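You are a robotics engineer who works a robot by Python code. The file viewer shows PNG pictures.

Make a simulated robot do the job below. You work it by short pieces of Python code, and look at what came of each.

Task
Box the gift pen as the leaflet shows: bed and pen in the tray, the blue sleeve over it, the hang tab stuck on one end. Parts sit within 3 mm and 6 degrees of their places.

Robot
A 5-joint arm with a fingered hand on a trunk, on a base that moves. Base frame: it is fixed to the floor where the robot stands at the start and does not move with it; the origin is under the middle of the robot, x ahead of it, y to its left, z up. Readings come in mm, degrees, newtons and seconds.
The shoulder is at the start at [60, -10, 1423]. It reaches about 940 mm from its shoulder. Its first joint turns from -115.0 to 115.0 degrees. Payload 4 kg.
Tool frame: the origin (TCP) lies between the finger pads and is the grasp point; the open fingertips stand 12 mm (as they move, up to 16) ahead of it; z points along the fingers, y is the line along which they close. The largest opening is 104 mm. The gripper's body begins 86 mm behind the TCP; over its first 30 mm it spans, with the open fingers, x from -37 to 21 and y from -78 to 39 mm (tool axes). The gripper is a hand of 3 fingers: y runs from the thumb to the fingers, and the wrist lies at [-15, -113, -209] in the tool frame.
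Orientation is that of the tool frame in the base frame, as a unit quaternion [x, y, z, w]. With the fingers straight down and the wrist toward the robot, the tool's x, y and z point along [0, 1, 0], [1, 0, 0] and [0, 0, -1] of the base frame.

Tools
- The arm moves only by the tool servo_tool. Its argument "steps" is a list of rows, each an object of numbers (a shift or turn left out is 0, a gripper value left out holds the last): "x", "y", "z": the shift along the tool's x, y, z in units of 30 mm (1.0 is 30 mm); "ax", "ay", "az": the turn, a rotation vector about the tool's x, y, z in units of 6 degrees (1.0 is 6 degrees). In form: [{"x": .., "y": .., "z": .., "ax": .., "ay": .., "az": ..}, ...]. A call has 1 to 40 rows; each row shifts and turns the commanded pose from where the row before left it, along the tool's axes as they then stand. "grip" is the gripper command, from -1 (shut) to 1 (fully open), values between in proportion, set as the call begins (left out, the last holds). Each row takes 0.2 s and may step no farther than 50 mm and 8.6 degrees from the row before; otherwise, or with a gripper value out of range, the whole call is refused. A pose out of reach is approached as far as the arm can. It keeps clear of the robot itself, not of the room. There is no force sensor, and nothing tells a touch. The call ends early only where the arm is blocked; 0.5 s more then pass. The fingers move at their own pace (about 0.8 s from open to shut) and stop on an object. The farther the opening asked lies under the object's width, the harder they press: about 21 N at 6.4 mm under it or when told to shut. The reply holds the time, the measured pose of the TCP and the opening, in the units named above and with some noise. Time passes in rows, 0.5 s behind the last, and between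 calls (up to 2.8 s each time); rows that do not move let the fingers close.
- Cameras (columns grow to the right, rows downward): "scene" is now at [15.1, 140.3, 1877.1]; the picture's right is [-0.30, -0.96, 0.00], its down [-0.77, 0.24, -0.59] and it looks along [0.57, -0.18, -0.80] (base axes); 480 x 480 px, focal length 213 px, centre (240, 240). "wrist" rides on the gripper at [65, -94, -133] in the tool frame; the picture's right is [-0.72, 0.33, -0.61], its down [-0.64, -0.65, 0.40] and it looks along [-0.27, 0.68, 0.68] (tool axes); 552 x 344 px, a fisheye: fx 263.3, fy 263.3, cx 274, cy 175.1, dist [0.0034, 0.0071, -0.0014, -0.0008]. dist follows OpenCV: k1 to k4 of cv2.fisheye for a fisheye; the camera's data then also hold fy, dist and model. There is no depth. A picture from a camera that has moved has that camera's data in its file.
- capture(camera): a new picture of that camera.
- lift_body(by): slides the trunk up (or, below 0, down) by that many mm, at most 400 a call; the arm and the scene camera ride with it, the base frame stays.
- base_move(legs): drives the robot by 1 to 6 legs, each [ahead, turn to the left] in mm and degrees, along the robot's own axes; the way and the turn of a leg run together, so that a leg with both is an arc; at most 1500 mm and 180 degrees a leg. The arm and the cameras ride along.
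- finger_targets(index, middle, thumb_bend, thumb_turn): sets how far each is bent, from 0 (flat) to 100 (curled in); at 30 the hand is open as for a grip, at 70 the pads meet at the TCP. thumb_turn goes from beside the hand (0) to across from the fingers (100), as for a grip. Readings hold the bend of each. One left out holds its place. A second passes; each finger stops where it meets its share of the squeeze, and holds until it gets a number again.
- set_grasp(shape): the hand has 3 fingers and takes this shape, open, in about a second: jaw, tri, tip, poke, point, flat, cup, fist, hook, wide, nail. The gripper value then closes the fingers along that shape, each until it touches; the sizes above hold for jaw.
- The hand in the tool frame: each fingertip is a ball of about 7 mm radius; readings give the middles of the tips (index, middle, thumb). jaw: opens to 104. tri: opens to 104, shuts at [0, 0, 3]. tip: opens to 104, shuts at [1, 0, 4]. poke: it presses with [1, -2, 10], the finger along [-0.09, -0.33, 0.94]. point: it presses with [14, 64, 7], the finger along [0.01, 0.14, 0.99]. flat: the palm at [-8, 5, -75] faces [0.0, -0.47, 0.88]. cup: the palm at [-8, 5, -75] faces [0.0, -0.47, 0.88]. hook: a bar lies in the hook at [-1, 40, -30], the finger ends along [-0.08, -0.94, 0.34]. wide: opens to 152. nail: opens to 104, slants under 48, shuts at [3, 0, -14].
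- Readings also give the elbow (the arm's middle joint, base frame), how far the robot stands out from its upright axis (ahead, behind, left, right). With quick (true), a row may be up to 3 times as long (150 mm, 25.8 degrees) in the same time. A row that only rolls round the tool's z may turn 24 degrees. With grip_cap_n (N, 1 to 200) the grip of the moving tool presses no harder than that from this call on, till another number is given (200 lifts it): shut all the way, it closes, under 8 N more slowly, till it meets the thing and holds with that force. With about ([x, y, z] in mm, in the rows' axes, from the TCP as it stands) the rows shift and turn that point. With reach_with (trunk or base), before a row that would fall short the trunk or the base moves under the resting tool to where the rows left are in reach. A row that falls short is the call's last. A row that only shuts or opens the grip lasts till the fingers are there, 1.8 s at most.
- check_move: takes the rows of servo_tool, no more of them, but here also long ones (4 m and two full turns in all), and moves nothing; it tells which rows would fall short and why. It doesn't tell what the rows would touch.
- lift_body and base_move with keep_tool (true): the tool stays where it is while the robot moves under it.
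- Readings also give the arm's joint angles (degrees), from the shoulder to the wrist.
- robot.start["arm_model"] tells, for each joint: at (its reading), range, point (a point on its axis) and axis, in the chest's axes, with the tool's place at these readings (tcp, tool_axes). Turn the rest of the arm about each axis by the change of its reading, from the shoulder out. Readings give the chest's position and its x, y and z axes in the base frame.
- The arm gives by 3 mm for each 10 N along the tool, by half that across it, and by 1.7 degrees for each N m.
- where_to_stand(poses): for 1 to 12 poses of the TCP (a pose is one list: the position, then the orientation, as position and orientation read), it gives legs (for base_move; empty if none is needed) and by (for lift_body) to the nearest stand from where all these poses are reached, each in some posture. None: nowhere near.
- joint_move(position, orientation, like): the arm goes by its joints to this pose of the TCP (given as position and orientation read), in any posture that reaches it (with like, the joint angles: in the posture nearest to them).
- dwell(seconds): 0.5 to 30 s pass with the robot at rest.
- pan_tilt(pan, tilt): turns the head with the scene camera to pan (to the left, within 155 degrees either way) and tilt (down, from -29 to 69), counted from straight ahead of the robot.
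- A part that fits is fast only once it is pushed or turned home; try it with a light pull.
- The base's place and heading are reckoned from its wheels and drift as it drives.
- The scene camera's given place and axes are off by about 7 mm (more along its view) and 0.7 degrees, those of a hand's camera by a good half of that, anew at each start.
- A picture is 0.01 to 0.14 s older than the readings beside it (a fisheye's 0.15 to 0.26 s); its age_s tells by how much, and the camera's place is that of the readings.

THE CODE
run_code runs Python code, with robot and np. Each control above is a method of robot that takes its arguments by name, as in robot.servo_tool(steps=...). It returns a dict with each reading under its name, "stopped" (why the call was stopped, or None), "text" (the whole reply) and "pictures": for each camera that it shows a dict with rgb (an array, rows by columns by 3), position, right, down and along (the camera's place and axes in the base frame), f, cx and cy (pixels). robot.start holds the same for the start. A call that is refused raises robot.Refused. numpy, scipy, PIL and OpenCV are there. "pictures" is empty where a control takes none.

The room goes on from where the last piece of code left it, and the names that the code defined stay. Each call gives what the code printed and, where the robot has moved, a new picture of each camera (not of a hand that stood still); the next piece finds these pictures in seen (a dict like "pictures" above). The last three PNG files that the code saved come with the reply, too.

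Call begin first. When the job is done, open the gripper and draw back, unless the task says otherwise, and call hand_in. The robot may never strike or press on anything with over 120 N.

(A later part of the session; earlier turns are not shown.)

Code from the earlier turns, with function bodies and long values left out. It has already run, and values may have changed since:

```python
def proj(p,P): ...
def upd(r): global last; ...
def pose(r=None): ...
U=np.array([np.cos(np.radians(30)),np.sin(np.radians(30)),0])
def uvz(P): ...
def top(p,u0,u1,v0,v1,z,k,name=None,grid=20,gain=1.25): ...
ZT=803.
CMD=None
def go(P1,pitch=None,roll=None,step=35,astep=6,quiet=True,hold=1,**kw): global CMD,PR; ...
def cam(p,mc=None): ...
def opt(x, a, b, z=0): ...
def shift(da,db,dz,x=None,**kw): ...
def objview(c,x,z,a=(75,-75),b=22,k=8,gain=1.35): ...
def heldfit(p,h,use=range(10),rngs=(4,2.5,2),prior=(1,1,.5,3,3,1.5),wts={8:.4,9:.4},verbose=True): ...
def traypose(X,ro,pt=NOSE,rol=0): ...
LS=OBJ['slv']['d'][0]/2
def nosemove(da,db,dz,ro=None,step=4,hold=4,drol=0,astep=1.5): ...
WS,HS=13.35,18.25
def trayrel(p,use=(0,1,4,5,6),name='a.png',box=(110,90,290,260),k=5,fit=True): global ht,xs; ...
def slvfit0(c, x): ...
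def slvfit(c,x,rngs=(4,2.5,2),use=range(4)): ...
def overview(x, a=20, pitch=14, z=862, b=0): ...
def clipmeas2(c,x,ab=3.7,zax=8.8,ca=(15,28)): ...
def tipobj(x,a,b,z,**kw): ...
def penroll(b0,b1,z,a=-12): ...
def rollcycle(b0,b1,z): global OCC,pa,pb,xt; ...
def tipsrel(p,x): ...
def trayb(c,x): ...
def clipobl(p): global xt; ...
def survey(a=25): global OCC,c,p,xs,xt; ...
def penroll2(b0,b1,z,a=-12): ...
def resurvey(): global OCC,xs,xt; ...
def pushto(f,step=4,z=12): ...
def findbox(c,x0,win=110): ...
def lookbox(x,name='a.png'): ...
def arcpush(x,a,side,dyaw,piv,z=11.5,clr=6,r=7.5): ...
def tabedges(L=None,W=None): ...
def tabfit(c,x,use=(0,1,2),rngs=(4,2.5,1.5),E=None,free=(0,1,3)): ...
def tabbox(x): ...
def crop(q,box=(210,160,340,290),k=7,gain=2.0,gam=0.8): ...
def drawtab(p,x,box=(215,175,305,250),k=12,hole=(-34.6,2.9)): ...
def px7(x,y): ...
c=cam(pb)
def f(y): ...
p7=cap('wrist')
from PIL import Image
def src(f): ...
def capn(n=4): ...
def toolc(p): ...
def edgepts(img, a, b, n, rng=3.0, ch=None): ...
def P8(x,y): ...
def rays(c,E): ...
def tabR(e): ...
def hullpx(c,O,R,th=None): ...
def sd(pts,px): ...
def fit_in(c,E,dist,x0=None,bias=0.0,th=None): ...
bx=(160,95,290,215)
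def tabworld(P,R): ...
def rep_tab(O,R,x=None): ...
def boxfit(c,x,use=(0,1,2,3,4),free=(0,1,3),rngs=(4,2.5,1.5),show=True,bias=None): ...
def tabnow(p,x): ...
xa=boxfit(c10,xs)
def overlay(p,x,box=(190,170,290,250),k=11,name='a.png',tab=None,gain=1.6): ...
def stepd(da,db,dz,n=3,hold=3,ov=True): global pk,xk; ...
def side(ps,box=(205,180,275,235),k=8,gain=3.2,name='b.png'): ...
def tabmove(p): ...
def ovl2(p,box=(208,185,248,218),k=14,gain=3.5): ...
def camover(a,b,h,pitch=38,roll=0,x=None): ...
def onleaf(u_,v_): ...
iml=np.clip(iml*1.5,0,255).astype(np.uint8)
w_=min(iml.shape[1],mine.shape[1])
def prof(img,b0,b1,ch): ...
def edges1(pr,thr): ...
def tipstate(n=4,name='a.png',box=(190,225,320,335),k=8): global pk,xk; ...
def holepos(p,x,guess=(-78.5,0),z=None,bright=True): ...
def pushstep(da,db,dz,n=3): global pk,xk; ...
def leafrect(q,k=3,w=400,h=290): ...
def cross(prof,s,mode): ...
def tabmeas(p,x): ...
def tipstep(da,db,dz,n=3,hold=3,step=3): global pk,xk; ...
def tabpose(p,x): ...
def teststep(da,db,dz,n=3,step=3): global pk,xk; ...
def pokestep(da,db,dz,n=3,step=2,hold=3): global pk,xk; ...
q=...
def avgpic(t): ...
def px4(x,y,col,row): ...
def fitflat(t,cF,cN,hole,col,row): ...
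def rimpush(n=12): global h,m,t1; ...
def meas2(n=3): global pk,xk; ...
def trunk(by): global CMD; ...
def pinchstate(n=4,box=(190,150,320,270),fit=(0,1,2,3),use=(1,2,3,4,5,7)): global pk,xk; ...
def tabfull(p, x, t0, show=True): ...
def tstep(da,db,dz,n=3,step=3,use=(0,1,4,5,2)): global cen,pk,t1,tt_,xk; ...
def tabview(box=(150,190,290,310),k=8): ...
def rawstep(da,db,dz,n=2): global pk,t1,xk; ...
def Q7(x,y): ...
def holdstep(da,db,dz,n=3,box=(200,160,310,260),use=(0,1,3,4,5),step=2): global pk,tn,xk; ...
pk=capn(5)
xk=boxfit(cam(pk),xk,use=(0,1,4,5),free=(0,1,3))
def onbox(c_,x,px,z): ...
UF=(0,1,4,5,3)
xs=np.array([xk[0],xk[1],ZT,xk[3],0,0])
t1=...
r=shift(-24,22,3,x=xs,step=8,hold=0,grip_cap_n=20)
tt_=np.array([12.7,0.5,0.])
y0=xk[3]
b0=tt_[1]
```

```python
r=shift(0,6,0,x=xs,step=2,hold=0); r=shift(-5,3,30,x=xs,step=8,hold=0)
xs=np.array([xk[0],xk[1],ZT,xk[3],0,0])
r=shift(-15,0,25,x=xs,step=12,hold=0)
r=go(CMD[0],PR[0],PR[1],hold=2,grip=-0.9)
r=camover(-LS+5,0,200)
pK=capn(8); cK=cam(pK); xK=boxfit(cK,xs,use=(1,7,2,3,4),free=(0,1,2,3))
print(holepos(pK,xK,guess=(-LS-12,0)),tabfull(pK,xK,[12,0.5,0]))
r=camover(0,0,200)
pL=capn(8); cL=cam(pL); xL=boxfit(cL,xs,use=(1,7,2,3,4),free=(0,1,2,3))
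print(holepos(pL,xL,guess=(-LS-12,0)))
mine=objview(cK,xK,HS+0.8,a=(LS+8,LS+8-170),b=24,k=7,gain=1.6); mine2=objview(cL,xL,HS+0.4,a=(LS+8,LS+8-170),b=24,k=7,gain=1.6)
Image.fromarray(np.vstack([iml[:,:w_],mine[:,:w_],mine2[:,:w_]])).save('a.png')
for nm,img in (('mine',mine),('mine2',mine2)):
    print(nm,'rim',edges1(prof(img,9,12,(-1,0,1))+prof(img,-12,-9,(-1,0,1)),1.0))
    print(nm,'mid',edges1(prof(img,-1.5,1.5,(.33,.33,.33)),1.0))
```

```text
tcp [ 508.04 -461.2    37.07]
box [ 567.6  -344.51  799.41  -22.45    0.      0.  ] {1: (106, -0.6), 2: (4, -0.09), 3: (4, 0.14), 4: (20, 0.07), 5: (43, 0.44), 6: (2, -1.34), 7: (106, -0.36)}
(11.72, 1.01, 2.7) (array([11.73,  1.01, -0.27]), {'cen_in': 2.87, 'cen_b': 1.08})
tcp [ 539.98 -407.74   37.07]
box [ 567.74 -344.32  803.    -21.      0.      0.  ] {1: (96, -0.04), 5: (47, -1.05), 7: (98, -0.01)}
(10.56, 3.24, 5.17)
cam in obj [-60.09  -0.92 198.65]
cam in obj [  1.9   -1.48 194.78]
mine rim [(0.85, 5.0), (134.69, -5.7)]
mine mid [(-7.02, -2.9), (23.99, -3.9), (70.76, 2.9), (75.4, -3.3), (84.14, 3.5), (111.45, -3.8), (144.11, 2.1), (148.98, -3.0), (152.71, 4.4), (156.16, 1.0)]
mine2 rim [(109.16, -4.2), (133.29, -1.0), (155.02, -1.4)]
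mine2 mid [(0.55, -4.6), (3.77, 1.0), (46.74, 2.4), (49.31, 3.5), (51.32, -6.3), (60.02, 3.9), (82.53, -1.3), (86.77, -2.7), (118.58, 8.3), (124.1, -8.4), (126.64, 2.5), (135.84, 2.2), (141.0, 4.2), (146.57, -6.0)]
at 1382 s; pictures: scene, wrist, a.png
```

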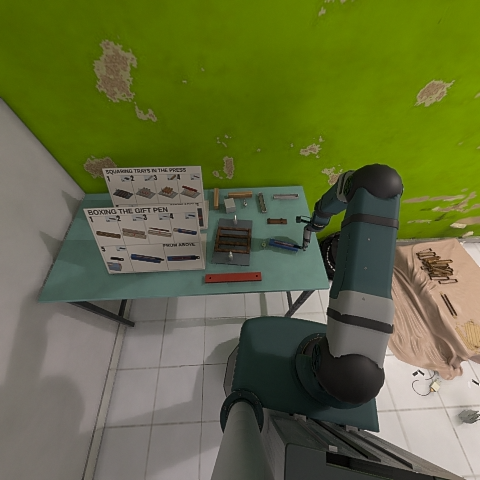

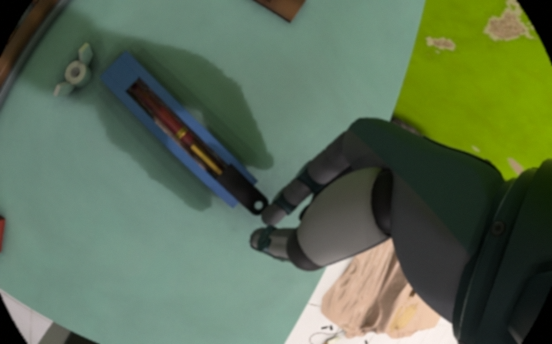

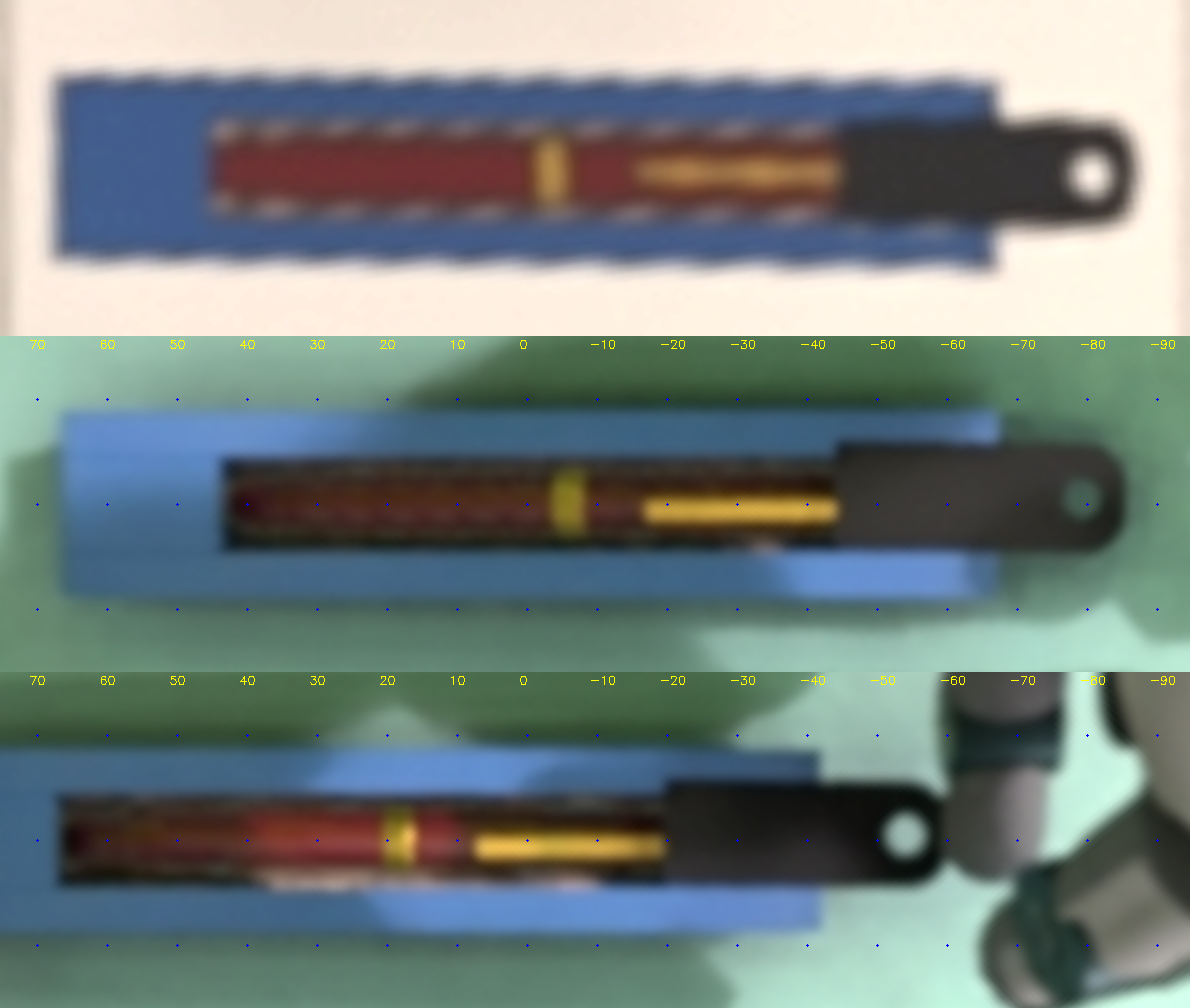

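```python
r=shift(-10,0,0,x=xs,step=4,hold=0); r=shift(0,0,30,x=xs,step=10,hold=0)
x1=np.array(xs); P_=uvz(opt(xs,24,0,0)); x1[:2]=P_[:2]; x1[3]=-21
r=camover(-5,0,228,x=x1)
pL=capn(8); cL=cam(pL); xL=boxfit(cL,x1,use=(1,7,2,3,4),free=(0,1,2,3),rngs=(6,4,2.5,1.5))
print(holepos(pL,xL,guess=(-LS-12,0.8)),tabfull(pL,xL,[12,0.5,0]))
mine2=objview(cL,xL,HS+0.4,a=(LS+8,LS+8-170),b=24,k=7,gain=1.6)
print('rim',edges1(prof(mine2,9,12,(-1,0,1))+prof(mine2,-12,-9,(-1,0,1)),1.0)); print('mid',edges1(prof(mine2,-1.5,1.5,(.33,.33,.33)),1.0))
Image.fromarray(np.vstack([iml[:,:w_],mine2[:,:w_]])).save('a.png')
A1=top(cK,540,640,-290,-190,ZT+8,5); A2=top(cL,540,640,-290,-190,ZT+8,5); A0=top(cam(p7),540,640,-290,-190,ZT+8,5)
Image.fromarray(np.hstack([A0,A1,A2])).save('b.png')
```

```text
tcp [ 549.88 -391.26   65.07]
box [ 576.26 -321.79  800.36  -20.91    0.      0.  ] {1: (100, -0.43), 2: (4, 0.21), 3: (4, -0.15), 4: (18, -0.0), 5: (43, 0.18), 6: (2, -1.01), 7: (100, -0.26)}
(10.11, -0.8, 1.52) (array([10.12, -0.8 , -4.13]), {'cen_in': 4.44, 'cen_b': 0.25})
cam in obj [ -4.26  -0.24 226.  ]
rim [(0.29, 5.1), (85.72, -1.0), (101.27, 1.1), (103.3, 1.3), (134.57, -4.8), (144.11, -1.2), (151.02, -1.0), (160.54, 1.0)]
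mid [(0.56, 3.0), (23.55, -6.5), (70.0, 3.3), (74.55, -3.8), (83.73, 4.5), (106.42, -1.0), (111.56, -1.9), (143.29, 2.1), (146.0, -2.5), (153.02, 1.2), (161.08, -1.1)]
at 1385 s; pictures: scene, wrist, a.png, b.png
```

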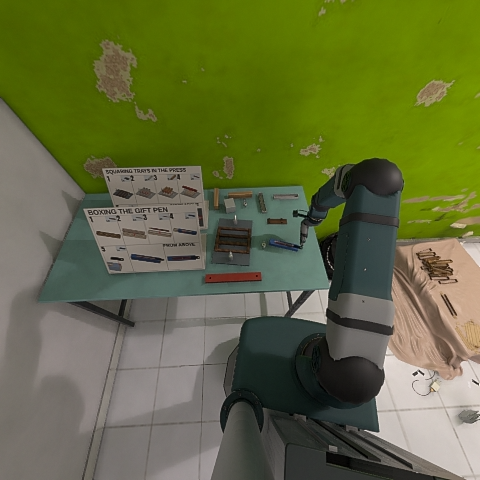

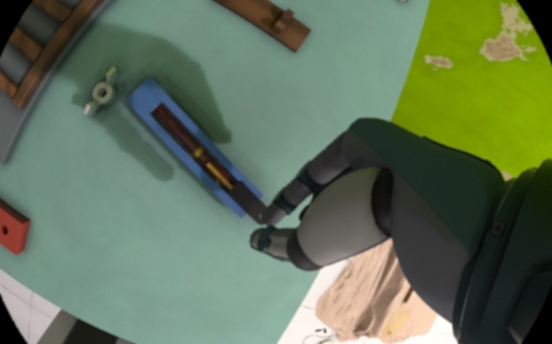

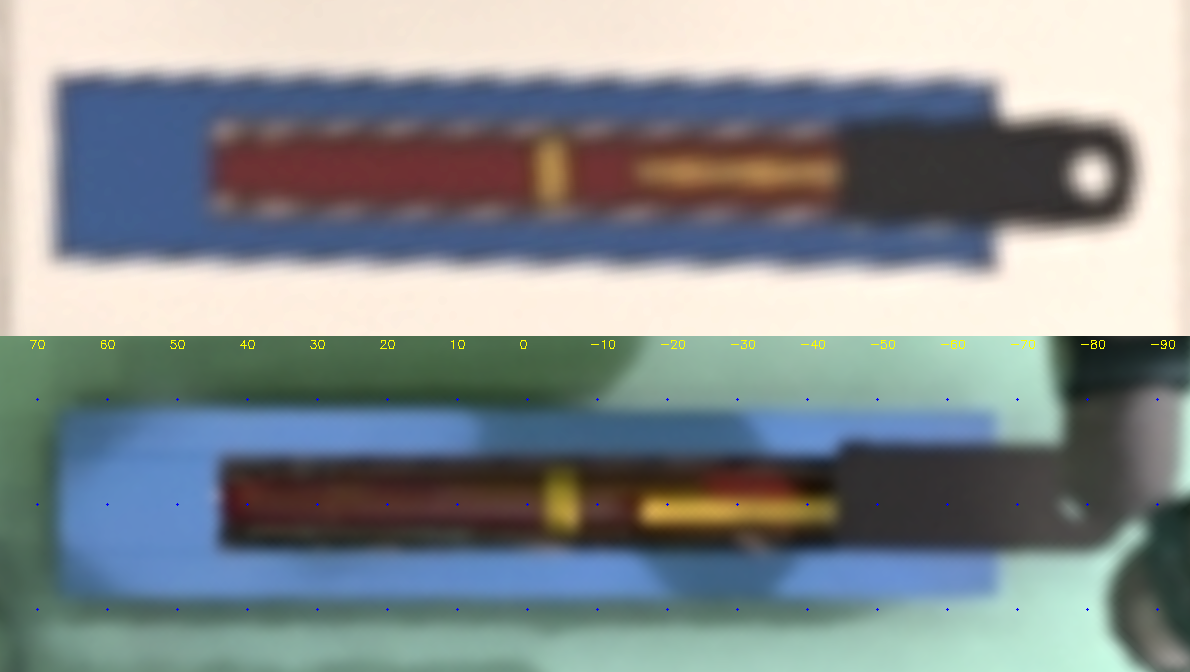

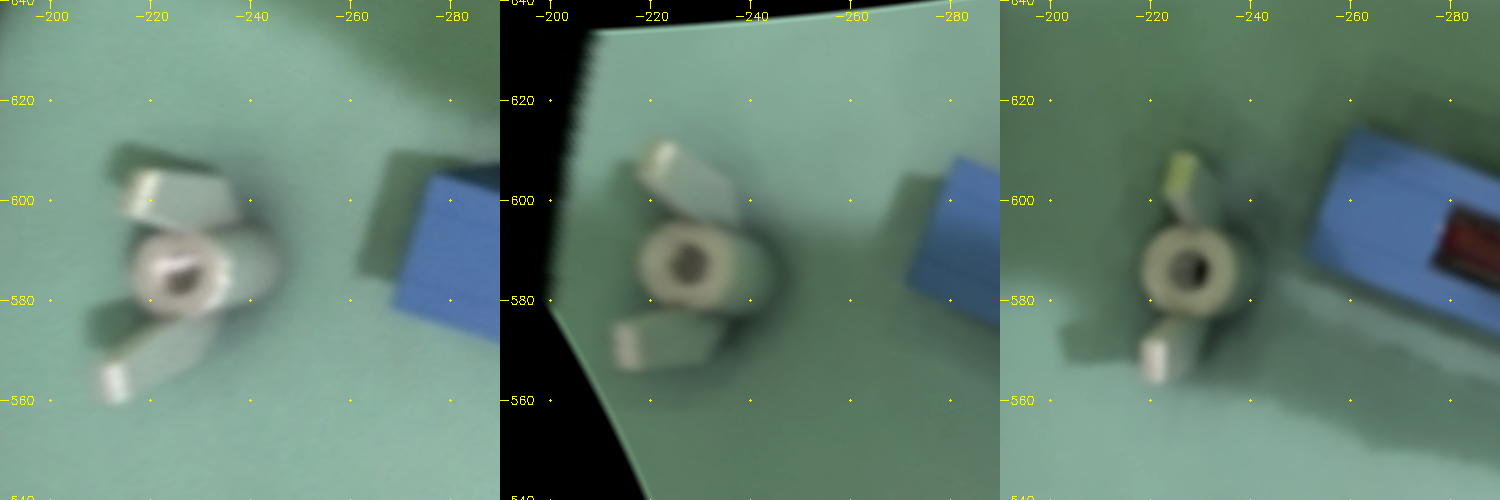

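```python
print(xL)
r=robot.capture(camera='wrist')
r2=robot.capture(camera='scene')
from PIL import Image
Image.fromarray(r['pictures']['wrist']['rgb']).resize((1104,688),Image.LANCZOS).save('w.png')
Image.fromarray(r2['pictures']['scene']['rgb']).resize((960,960),Image.LANCZOS).save('s.png')
print(r['text'])
```

```text
[ 576.26 -321.79  800.36  -20.91    0.      0.  ]
taken
at 1385 s; pictures: w.png, s.png
```

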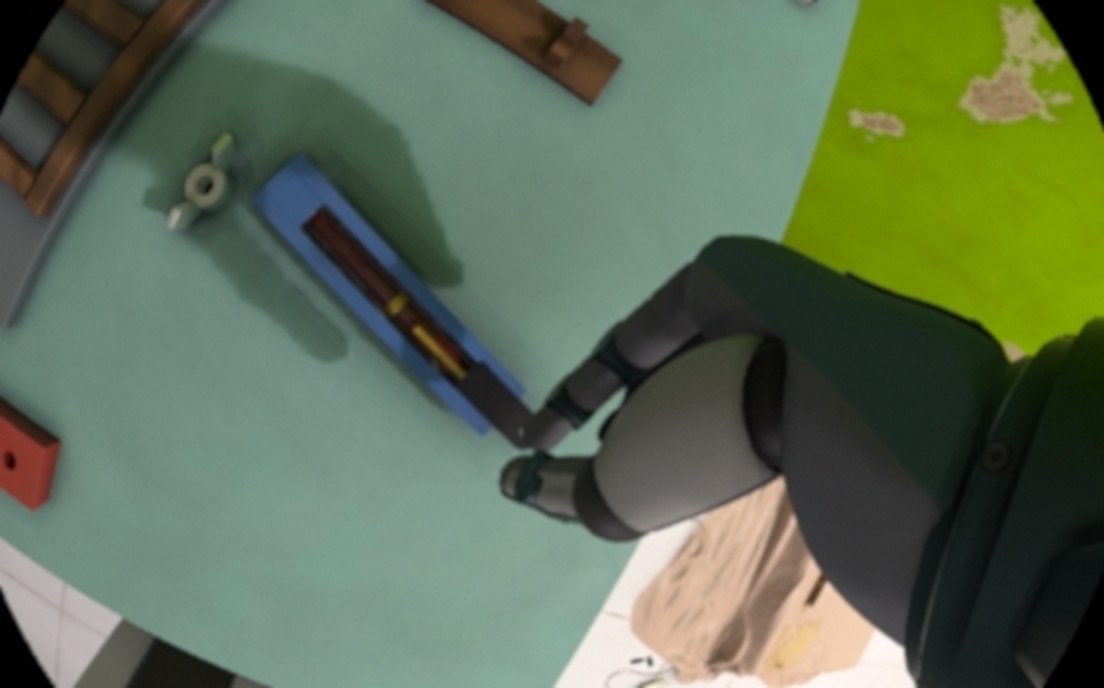

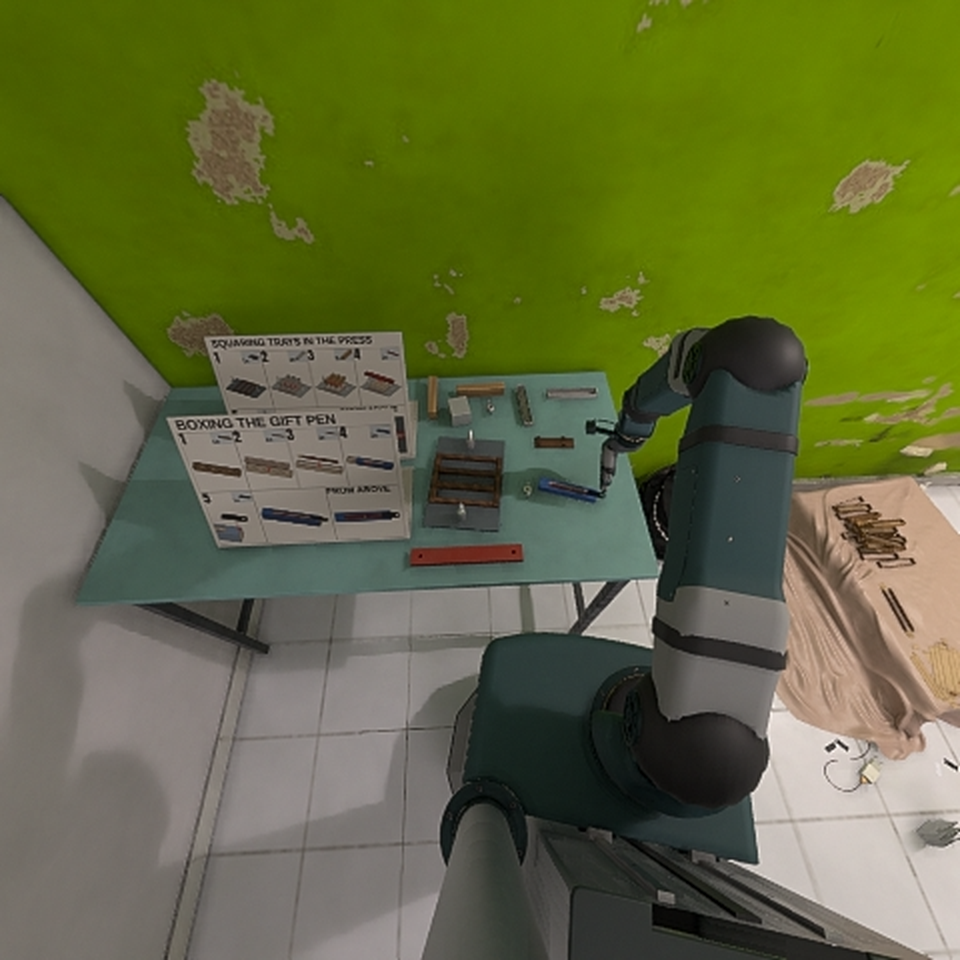

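```python
print(uvz(CMD[0])-[0,0,ZT], PR)
go(CMD[0]+np.array([0,0,30.]),step=15,hold=1)
camover(LS+70,0,255,38,0,x=xL)
pA=[robot.capture(camera='wrist')['pictures']['wrist'] for _ in range(4)]
pa=dict(pA[0]); pa['rgb']=np.mean([q['rgb'] for q in pA],0).astype(np.uint8)
c=cam(pa); xa=boxfit(c,xL)
q=proj(c,np.array([opt(xa,LS,0,9)]))[0]; print(q)
bx=(int(q[0])-40,int(q[1])-35,int(q[0])+40,int(q[1])+35)
Image.fromarray(crop(pa,box=bx,k=11,gain=1.6)).save('a.png')
Image.fromarray(objview(c,xa,HS,a=(90,-95),k=6)).save('b.png')
```

```text
[ 549.88 -391.26   65.07] [38, 0]
tcp [ 618.43 -262.67   92.59]
Traceback (most recent call last):
  File "code280", line 6, in <module>
    c=cam(pa); xa=boxfit(c,xL)
  File "code28", line 16, in cam
    q=camat(*fused(p)); q['rgb']=p['rgb']; return corr(q,MC if mc is None else mc)
             ~~~~~^^^
  File "code28", line 4, in fused
    t=three(p); key=standkey(p)
  File "code25", line 3, in three
    return [pose(p['reading']),campose(p),fkpose(p['reading'])]
                 ~^^^^^^^^^^^
KeyError: 'reading'
at 1389 s; pictures: scene, wrist
```

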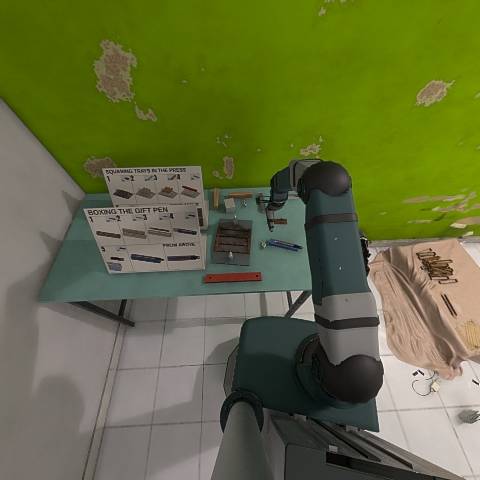

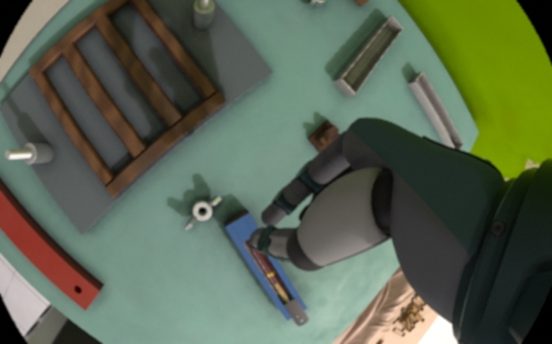

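```python
pa=capn(6)
pa=pa if isinstance(pa,dict) else pa[0]
c=cam(pa); xa=boxfit(c,xL)
q=proj(c,np.array([opt(xa,LS,0,9)]))[0]; print(q)
bx=(int(q[0])-35,int(q[1])-30,int(q[0])+35,int(q[1])+30)
Image.fromarray(crop(pa,box=bx,k=13,gain=1.6)).save('a.png')
Image.fromarray(objview(c,xa,HS,a=(90,-95),k=6)).save('b.png')
```

```text
box [ 576.98 -320.87  800.36  -20.94    0.      0.  ] {1: (48, -0.01), 2: (3, -0.28), 3: (2, -0.17), 4: (15, -0.16), 5: (30, -0.4), 6: (2, 0.16), 7: (67, -0.54)}
[235.29 216.57]
cam in obj [139.42  -0.63 253.94]
at 1389 s; pictures: a.png, b.png
```

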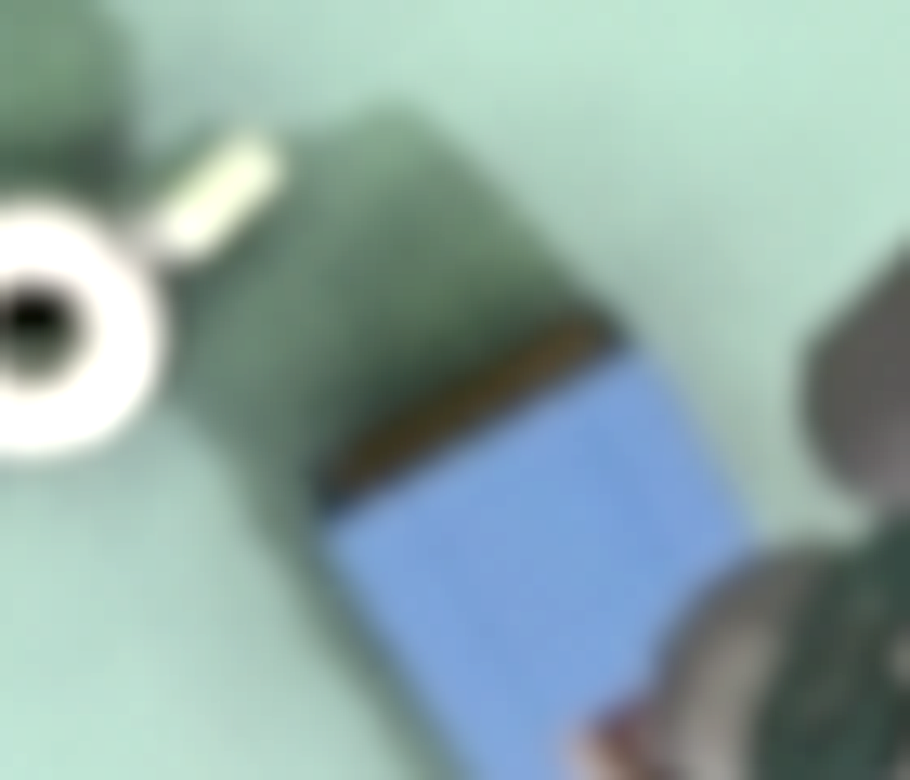

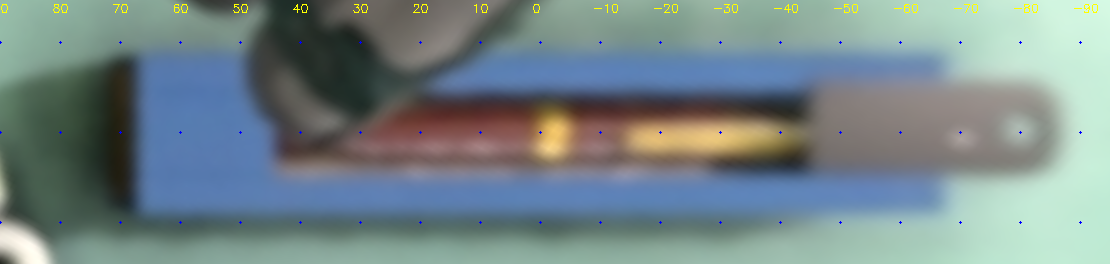

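```python
camover(-LS-70,0,255,38,0,x=xa)
pb=capn(6)
c=cam(pb); xb=boxfit(c,xa)
q=proj(c,np.array([opt(xb,-LS,0,9)]))[0]; print(q)
bx=(int(q[0])-35,int(q[1])-30,int(q[0])+35,int(q[1])+30)
Image.fromarray(crop(pb,box=bx,k=13,gain=1.6)).save('a.png')
Image.fromarray(objview(c,xb,HS,a=(90,-95),k=6)).save('b.png')
```

```text
tcp [ 486.12 -504.75   92.59]
box [ 577.16 -322.63  800.36  -20.82    0.      0.  ] {1: (70, 0.0), 2: (4, 0.03), 3: (3, 0.06), 4: (15, 0.3), 5: (28, -1.15), 7: (71, -0.52)}
[137.33 114.57]
cam in obj [-133.47   -2.05  252.61]
at 1394 s; pictures: scene, wrist, a.png, b.png
```

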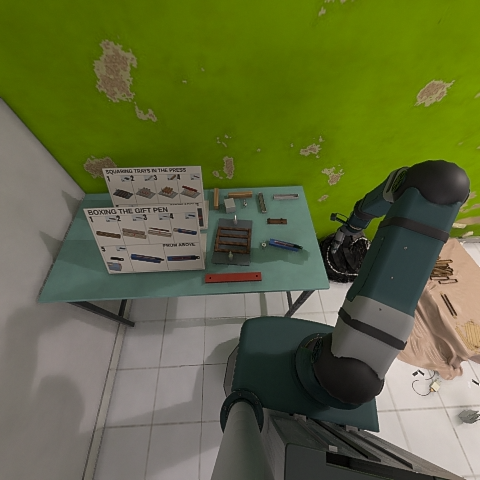

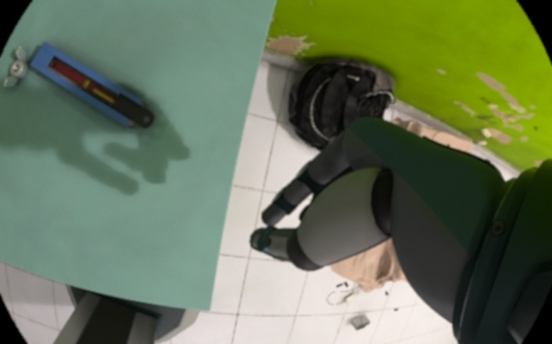

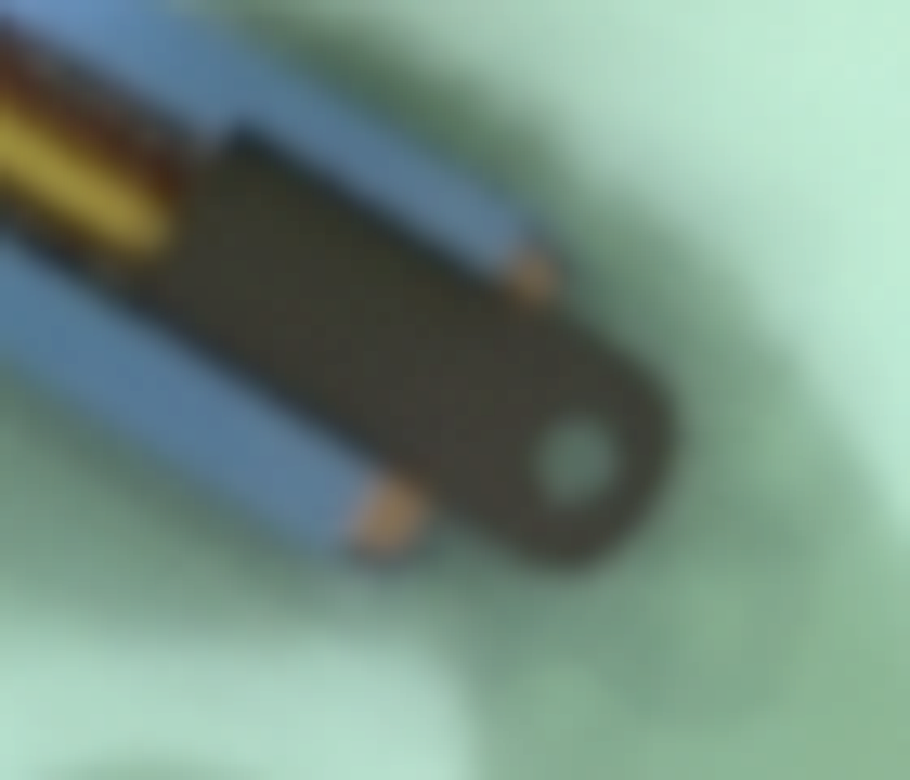

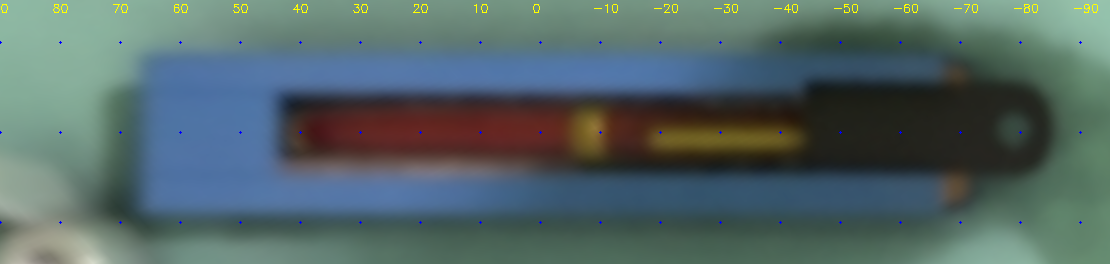

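```python
go(CMD[0]+np.array([0,0,90.]),step=25,hold=1)
go(CMD[0]-60*U,step=25,hold=2)
r=robot.servo_tool(steps=[{}]*5,grip=1); upd(r)
print(r['text'])
robot.dwell(seconds=2)
ps=[robot.capture(camera='scene')['pictures']['scene']['rgb'].astype(float) for _ in range(6)]
im=Image.fromarray(np.mean(ps,0).astype(np.uint8))
im.crop((70,160,340,310)).resize((1350,750),Image.LANCZOS).save('a.png')
s0=robot.start['pictures']['scene']['rgb']
Image.fromarray(s0).resize((960,960),Image.LANCZOS).save('b.png')
```

```text
t: 1402.3
position: [621.6, -223.5, 980.0]
orientation: [0.705, 0.63, -0.217, -0.243]
finger_gap: 91.0
shape: tip
bend: [32.0, 93.0, 34.0, 97.0]
fingertips: [[-0.5, 57.3, 2.1], [-9.0, -4.6, -46.6], [-0.1, -59.7, 1.1]]
joint angles: [21.4, 33.6, 0.0, 111.4, 0.0, 36.1, -0.1]
elbow: [423.6, -219.6, 1482.9]
joints allow a turn about the tool's z of: [0.0, 0.0]
trunk travel left (down, up): [-735.0, 255.0]
robot x, y, heading: [148.6, -203.2, 14.8]
stands out: [539.0, 286.0, 326.0, 326.0]
chest position: [150.0, -208.1, 1221.8]
chest axes: [[0.9663, 0.2575, 0.0], [-0.2575, 0.9663, 0.0], [0.0, 0.0, 1.0]]
head pan, tilt: [10.0, 58.0]
at 1408 s; pictures: scene, wrist, a.png, b.png
```

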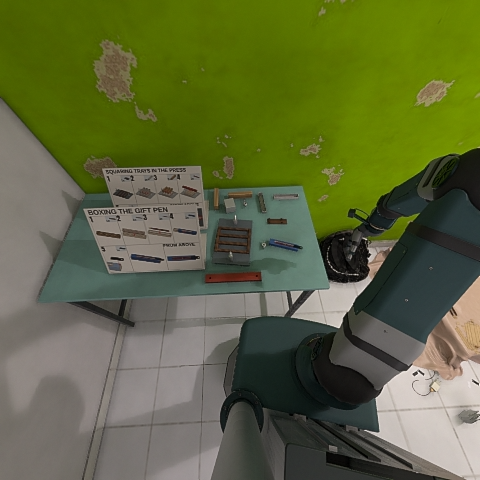

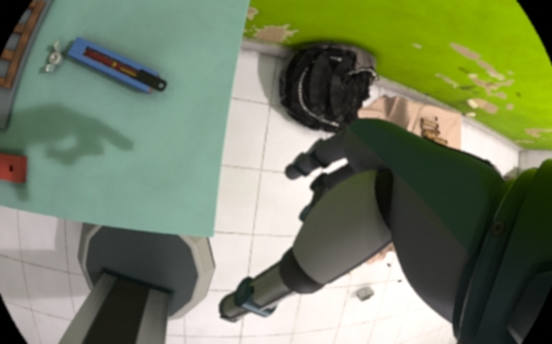

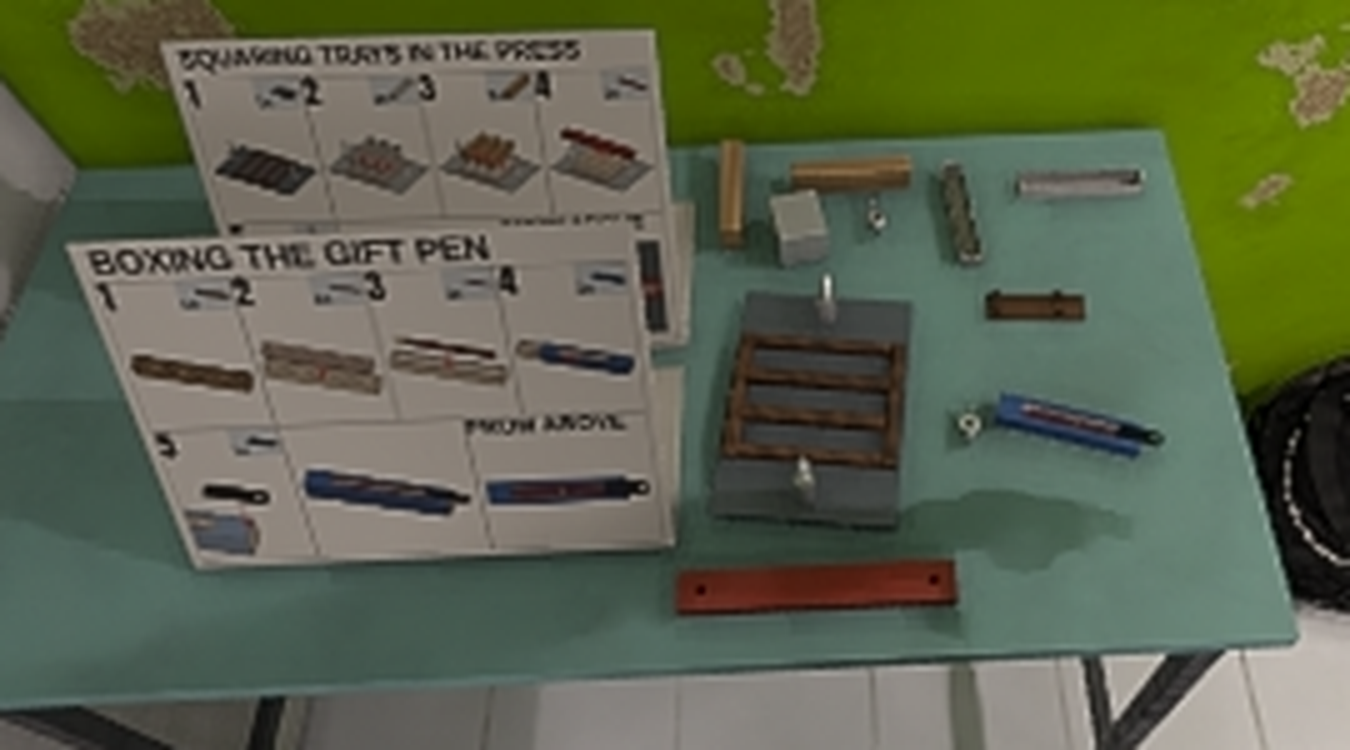

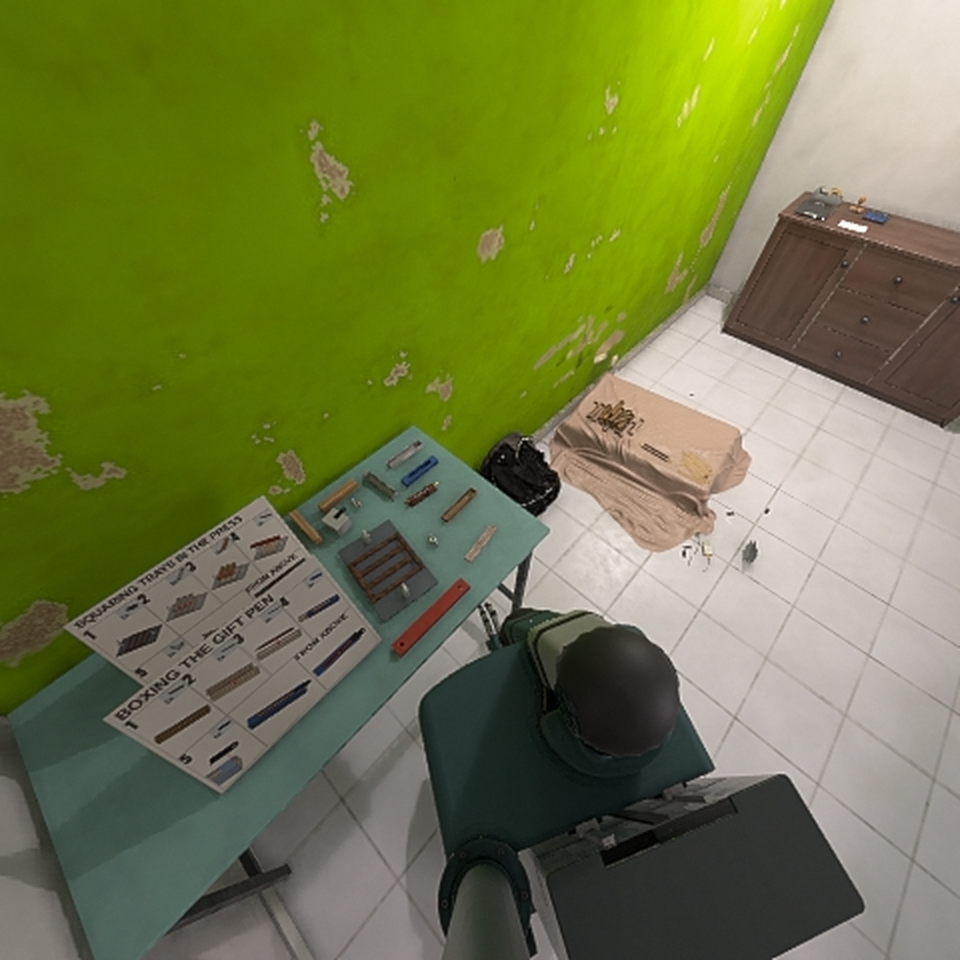

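Request:
hand_in()

```text
Handed in.
```

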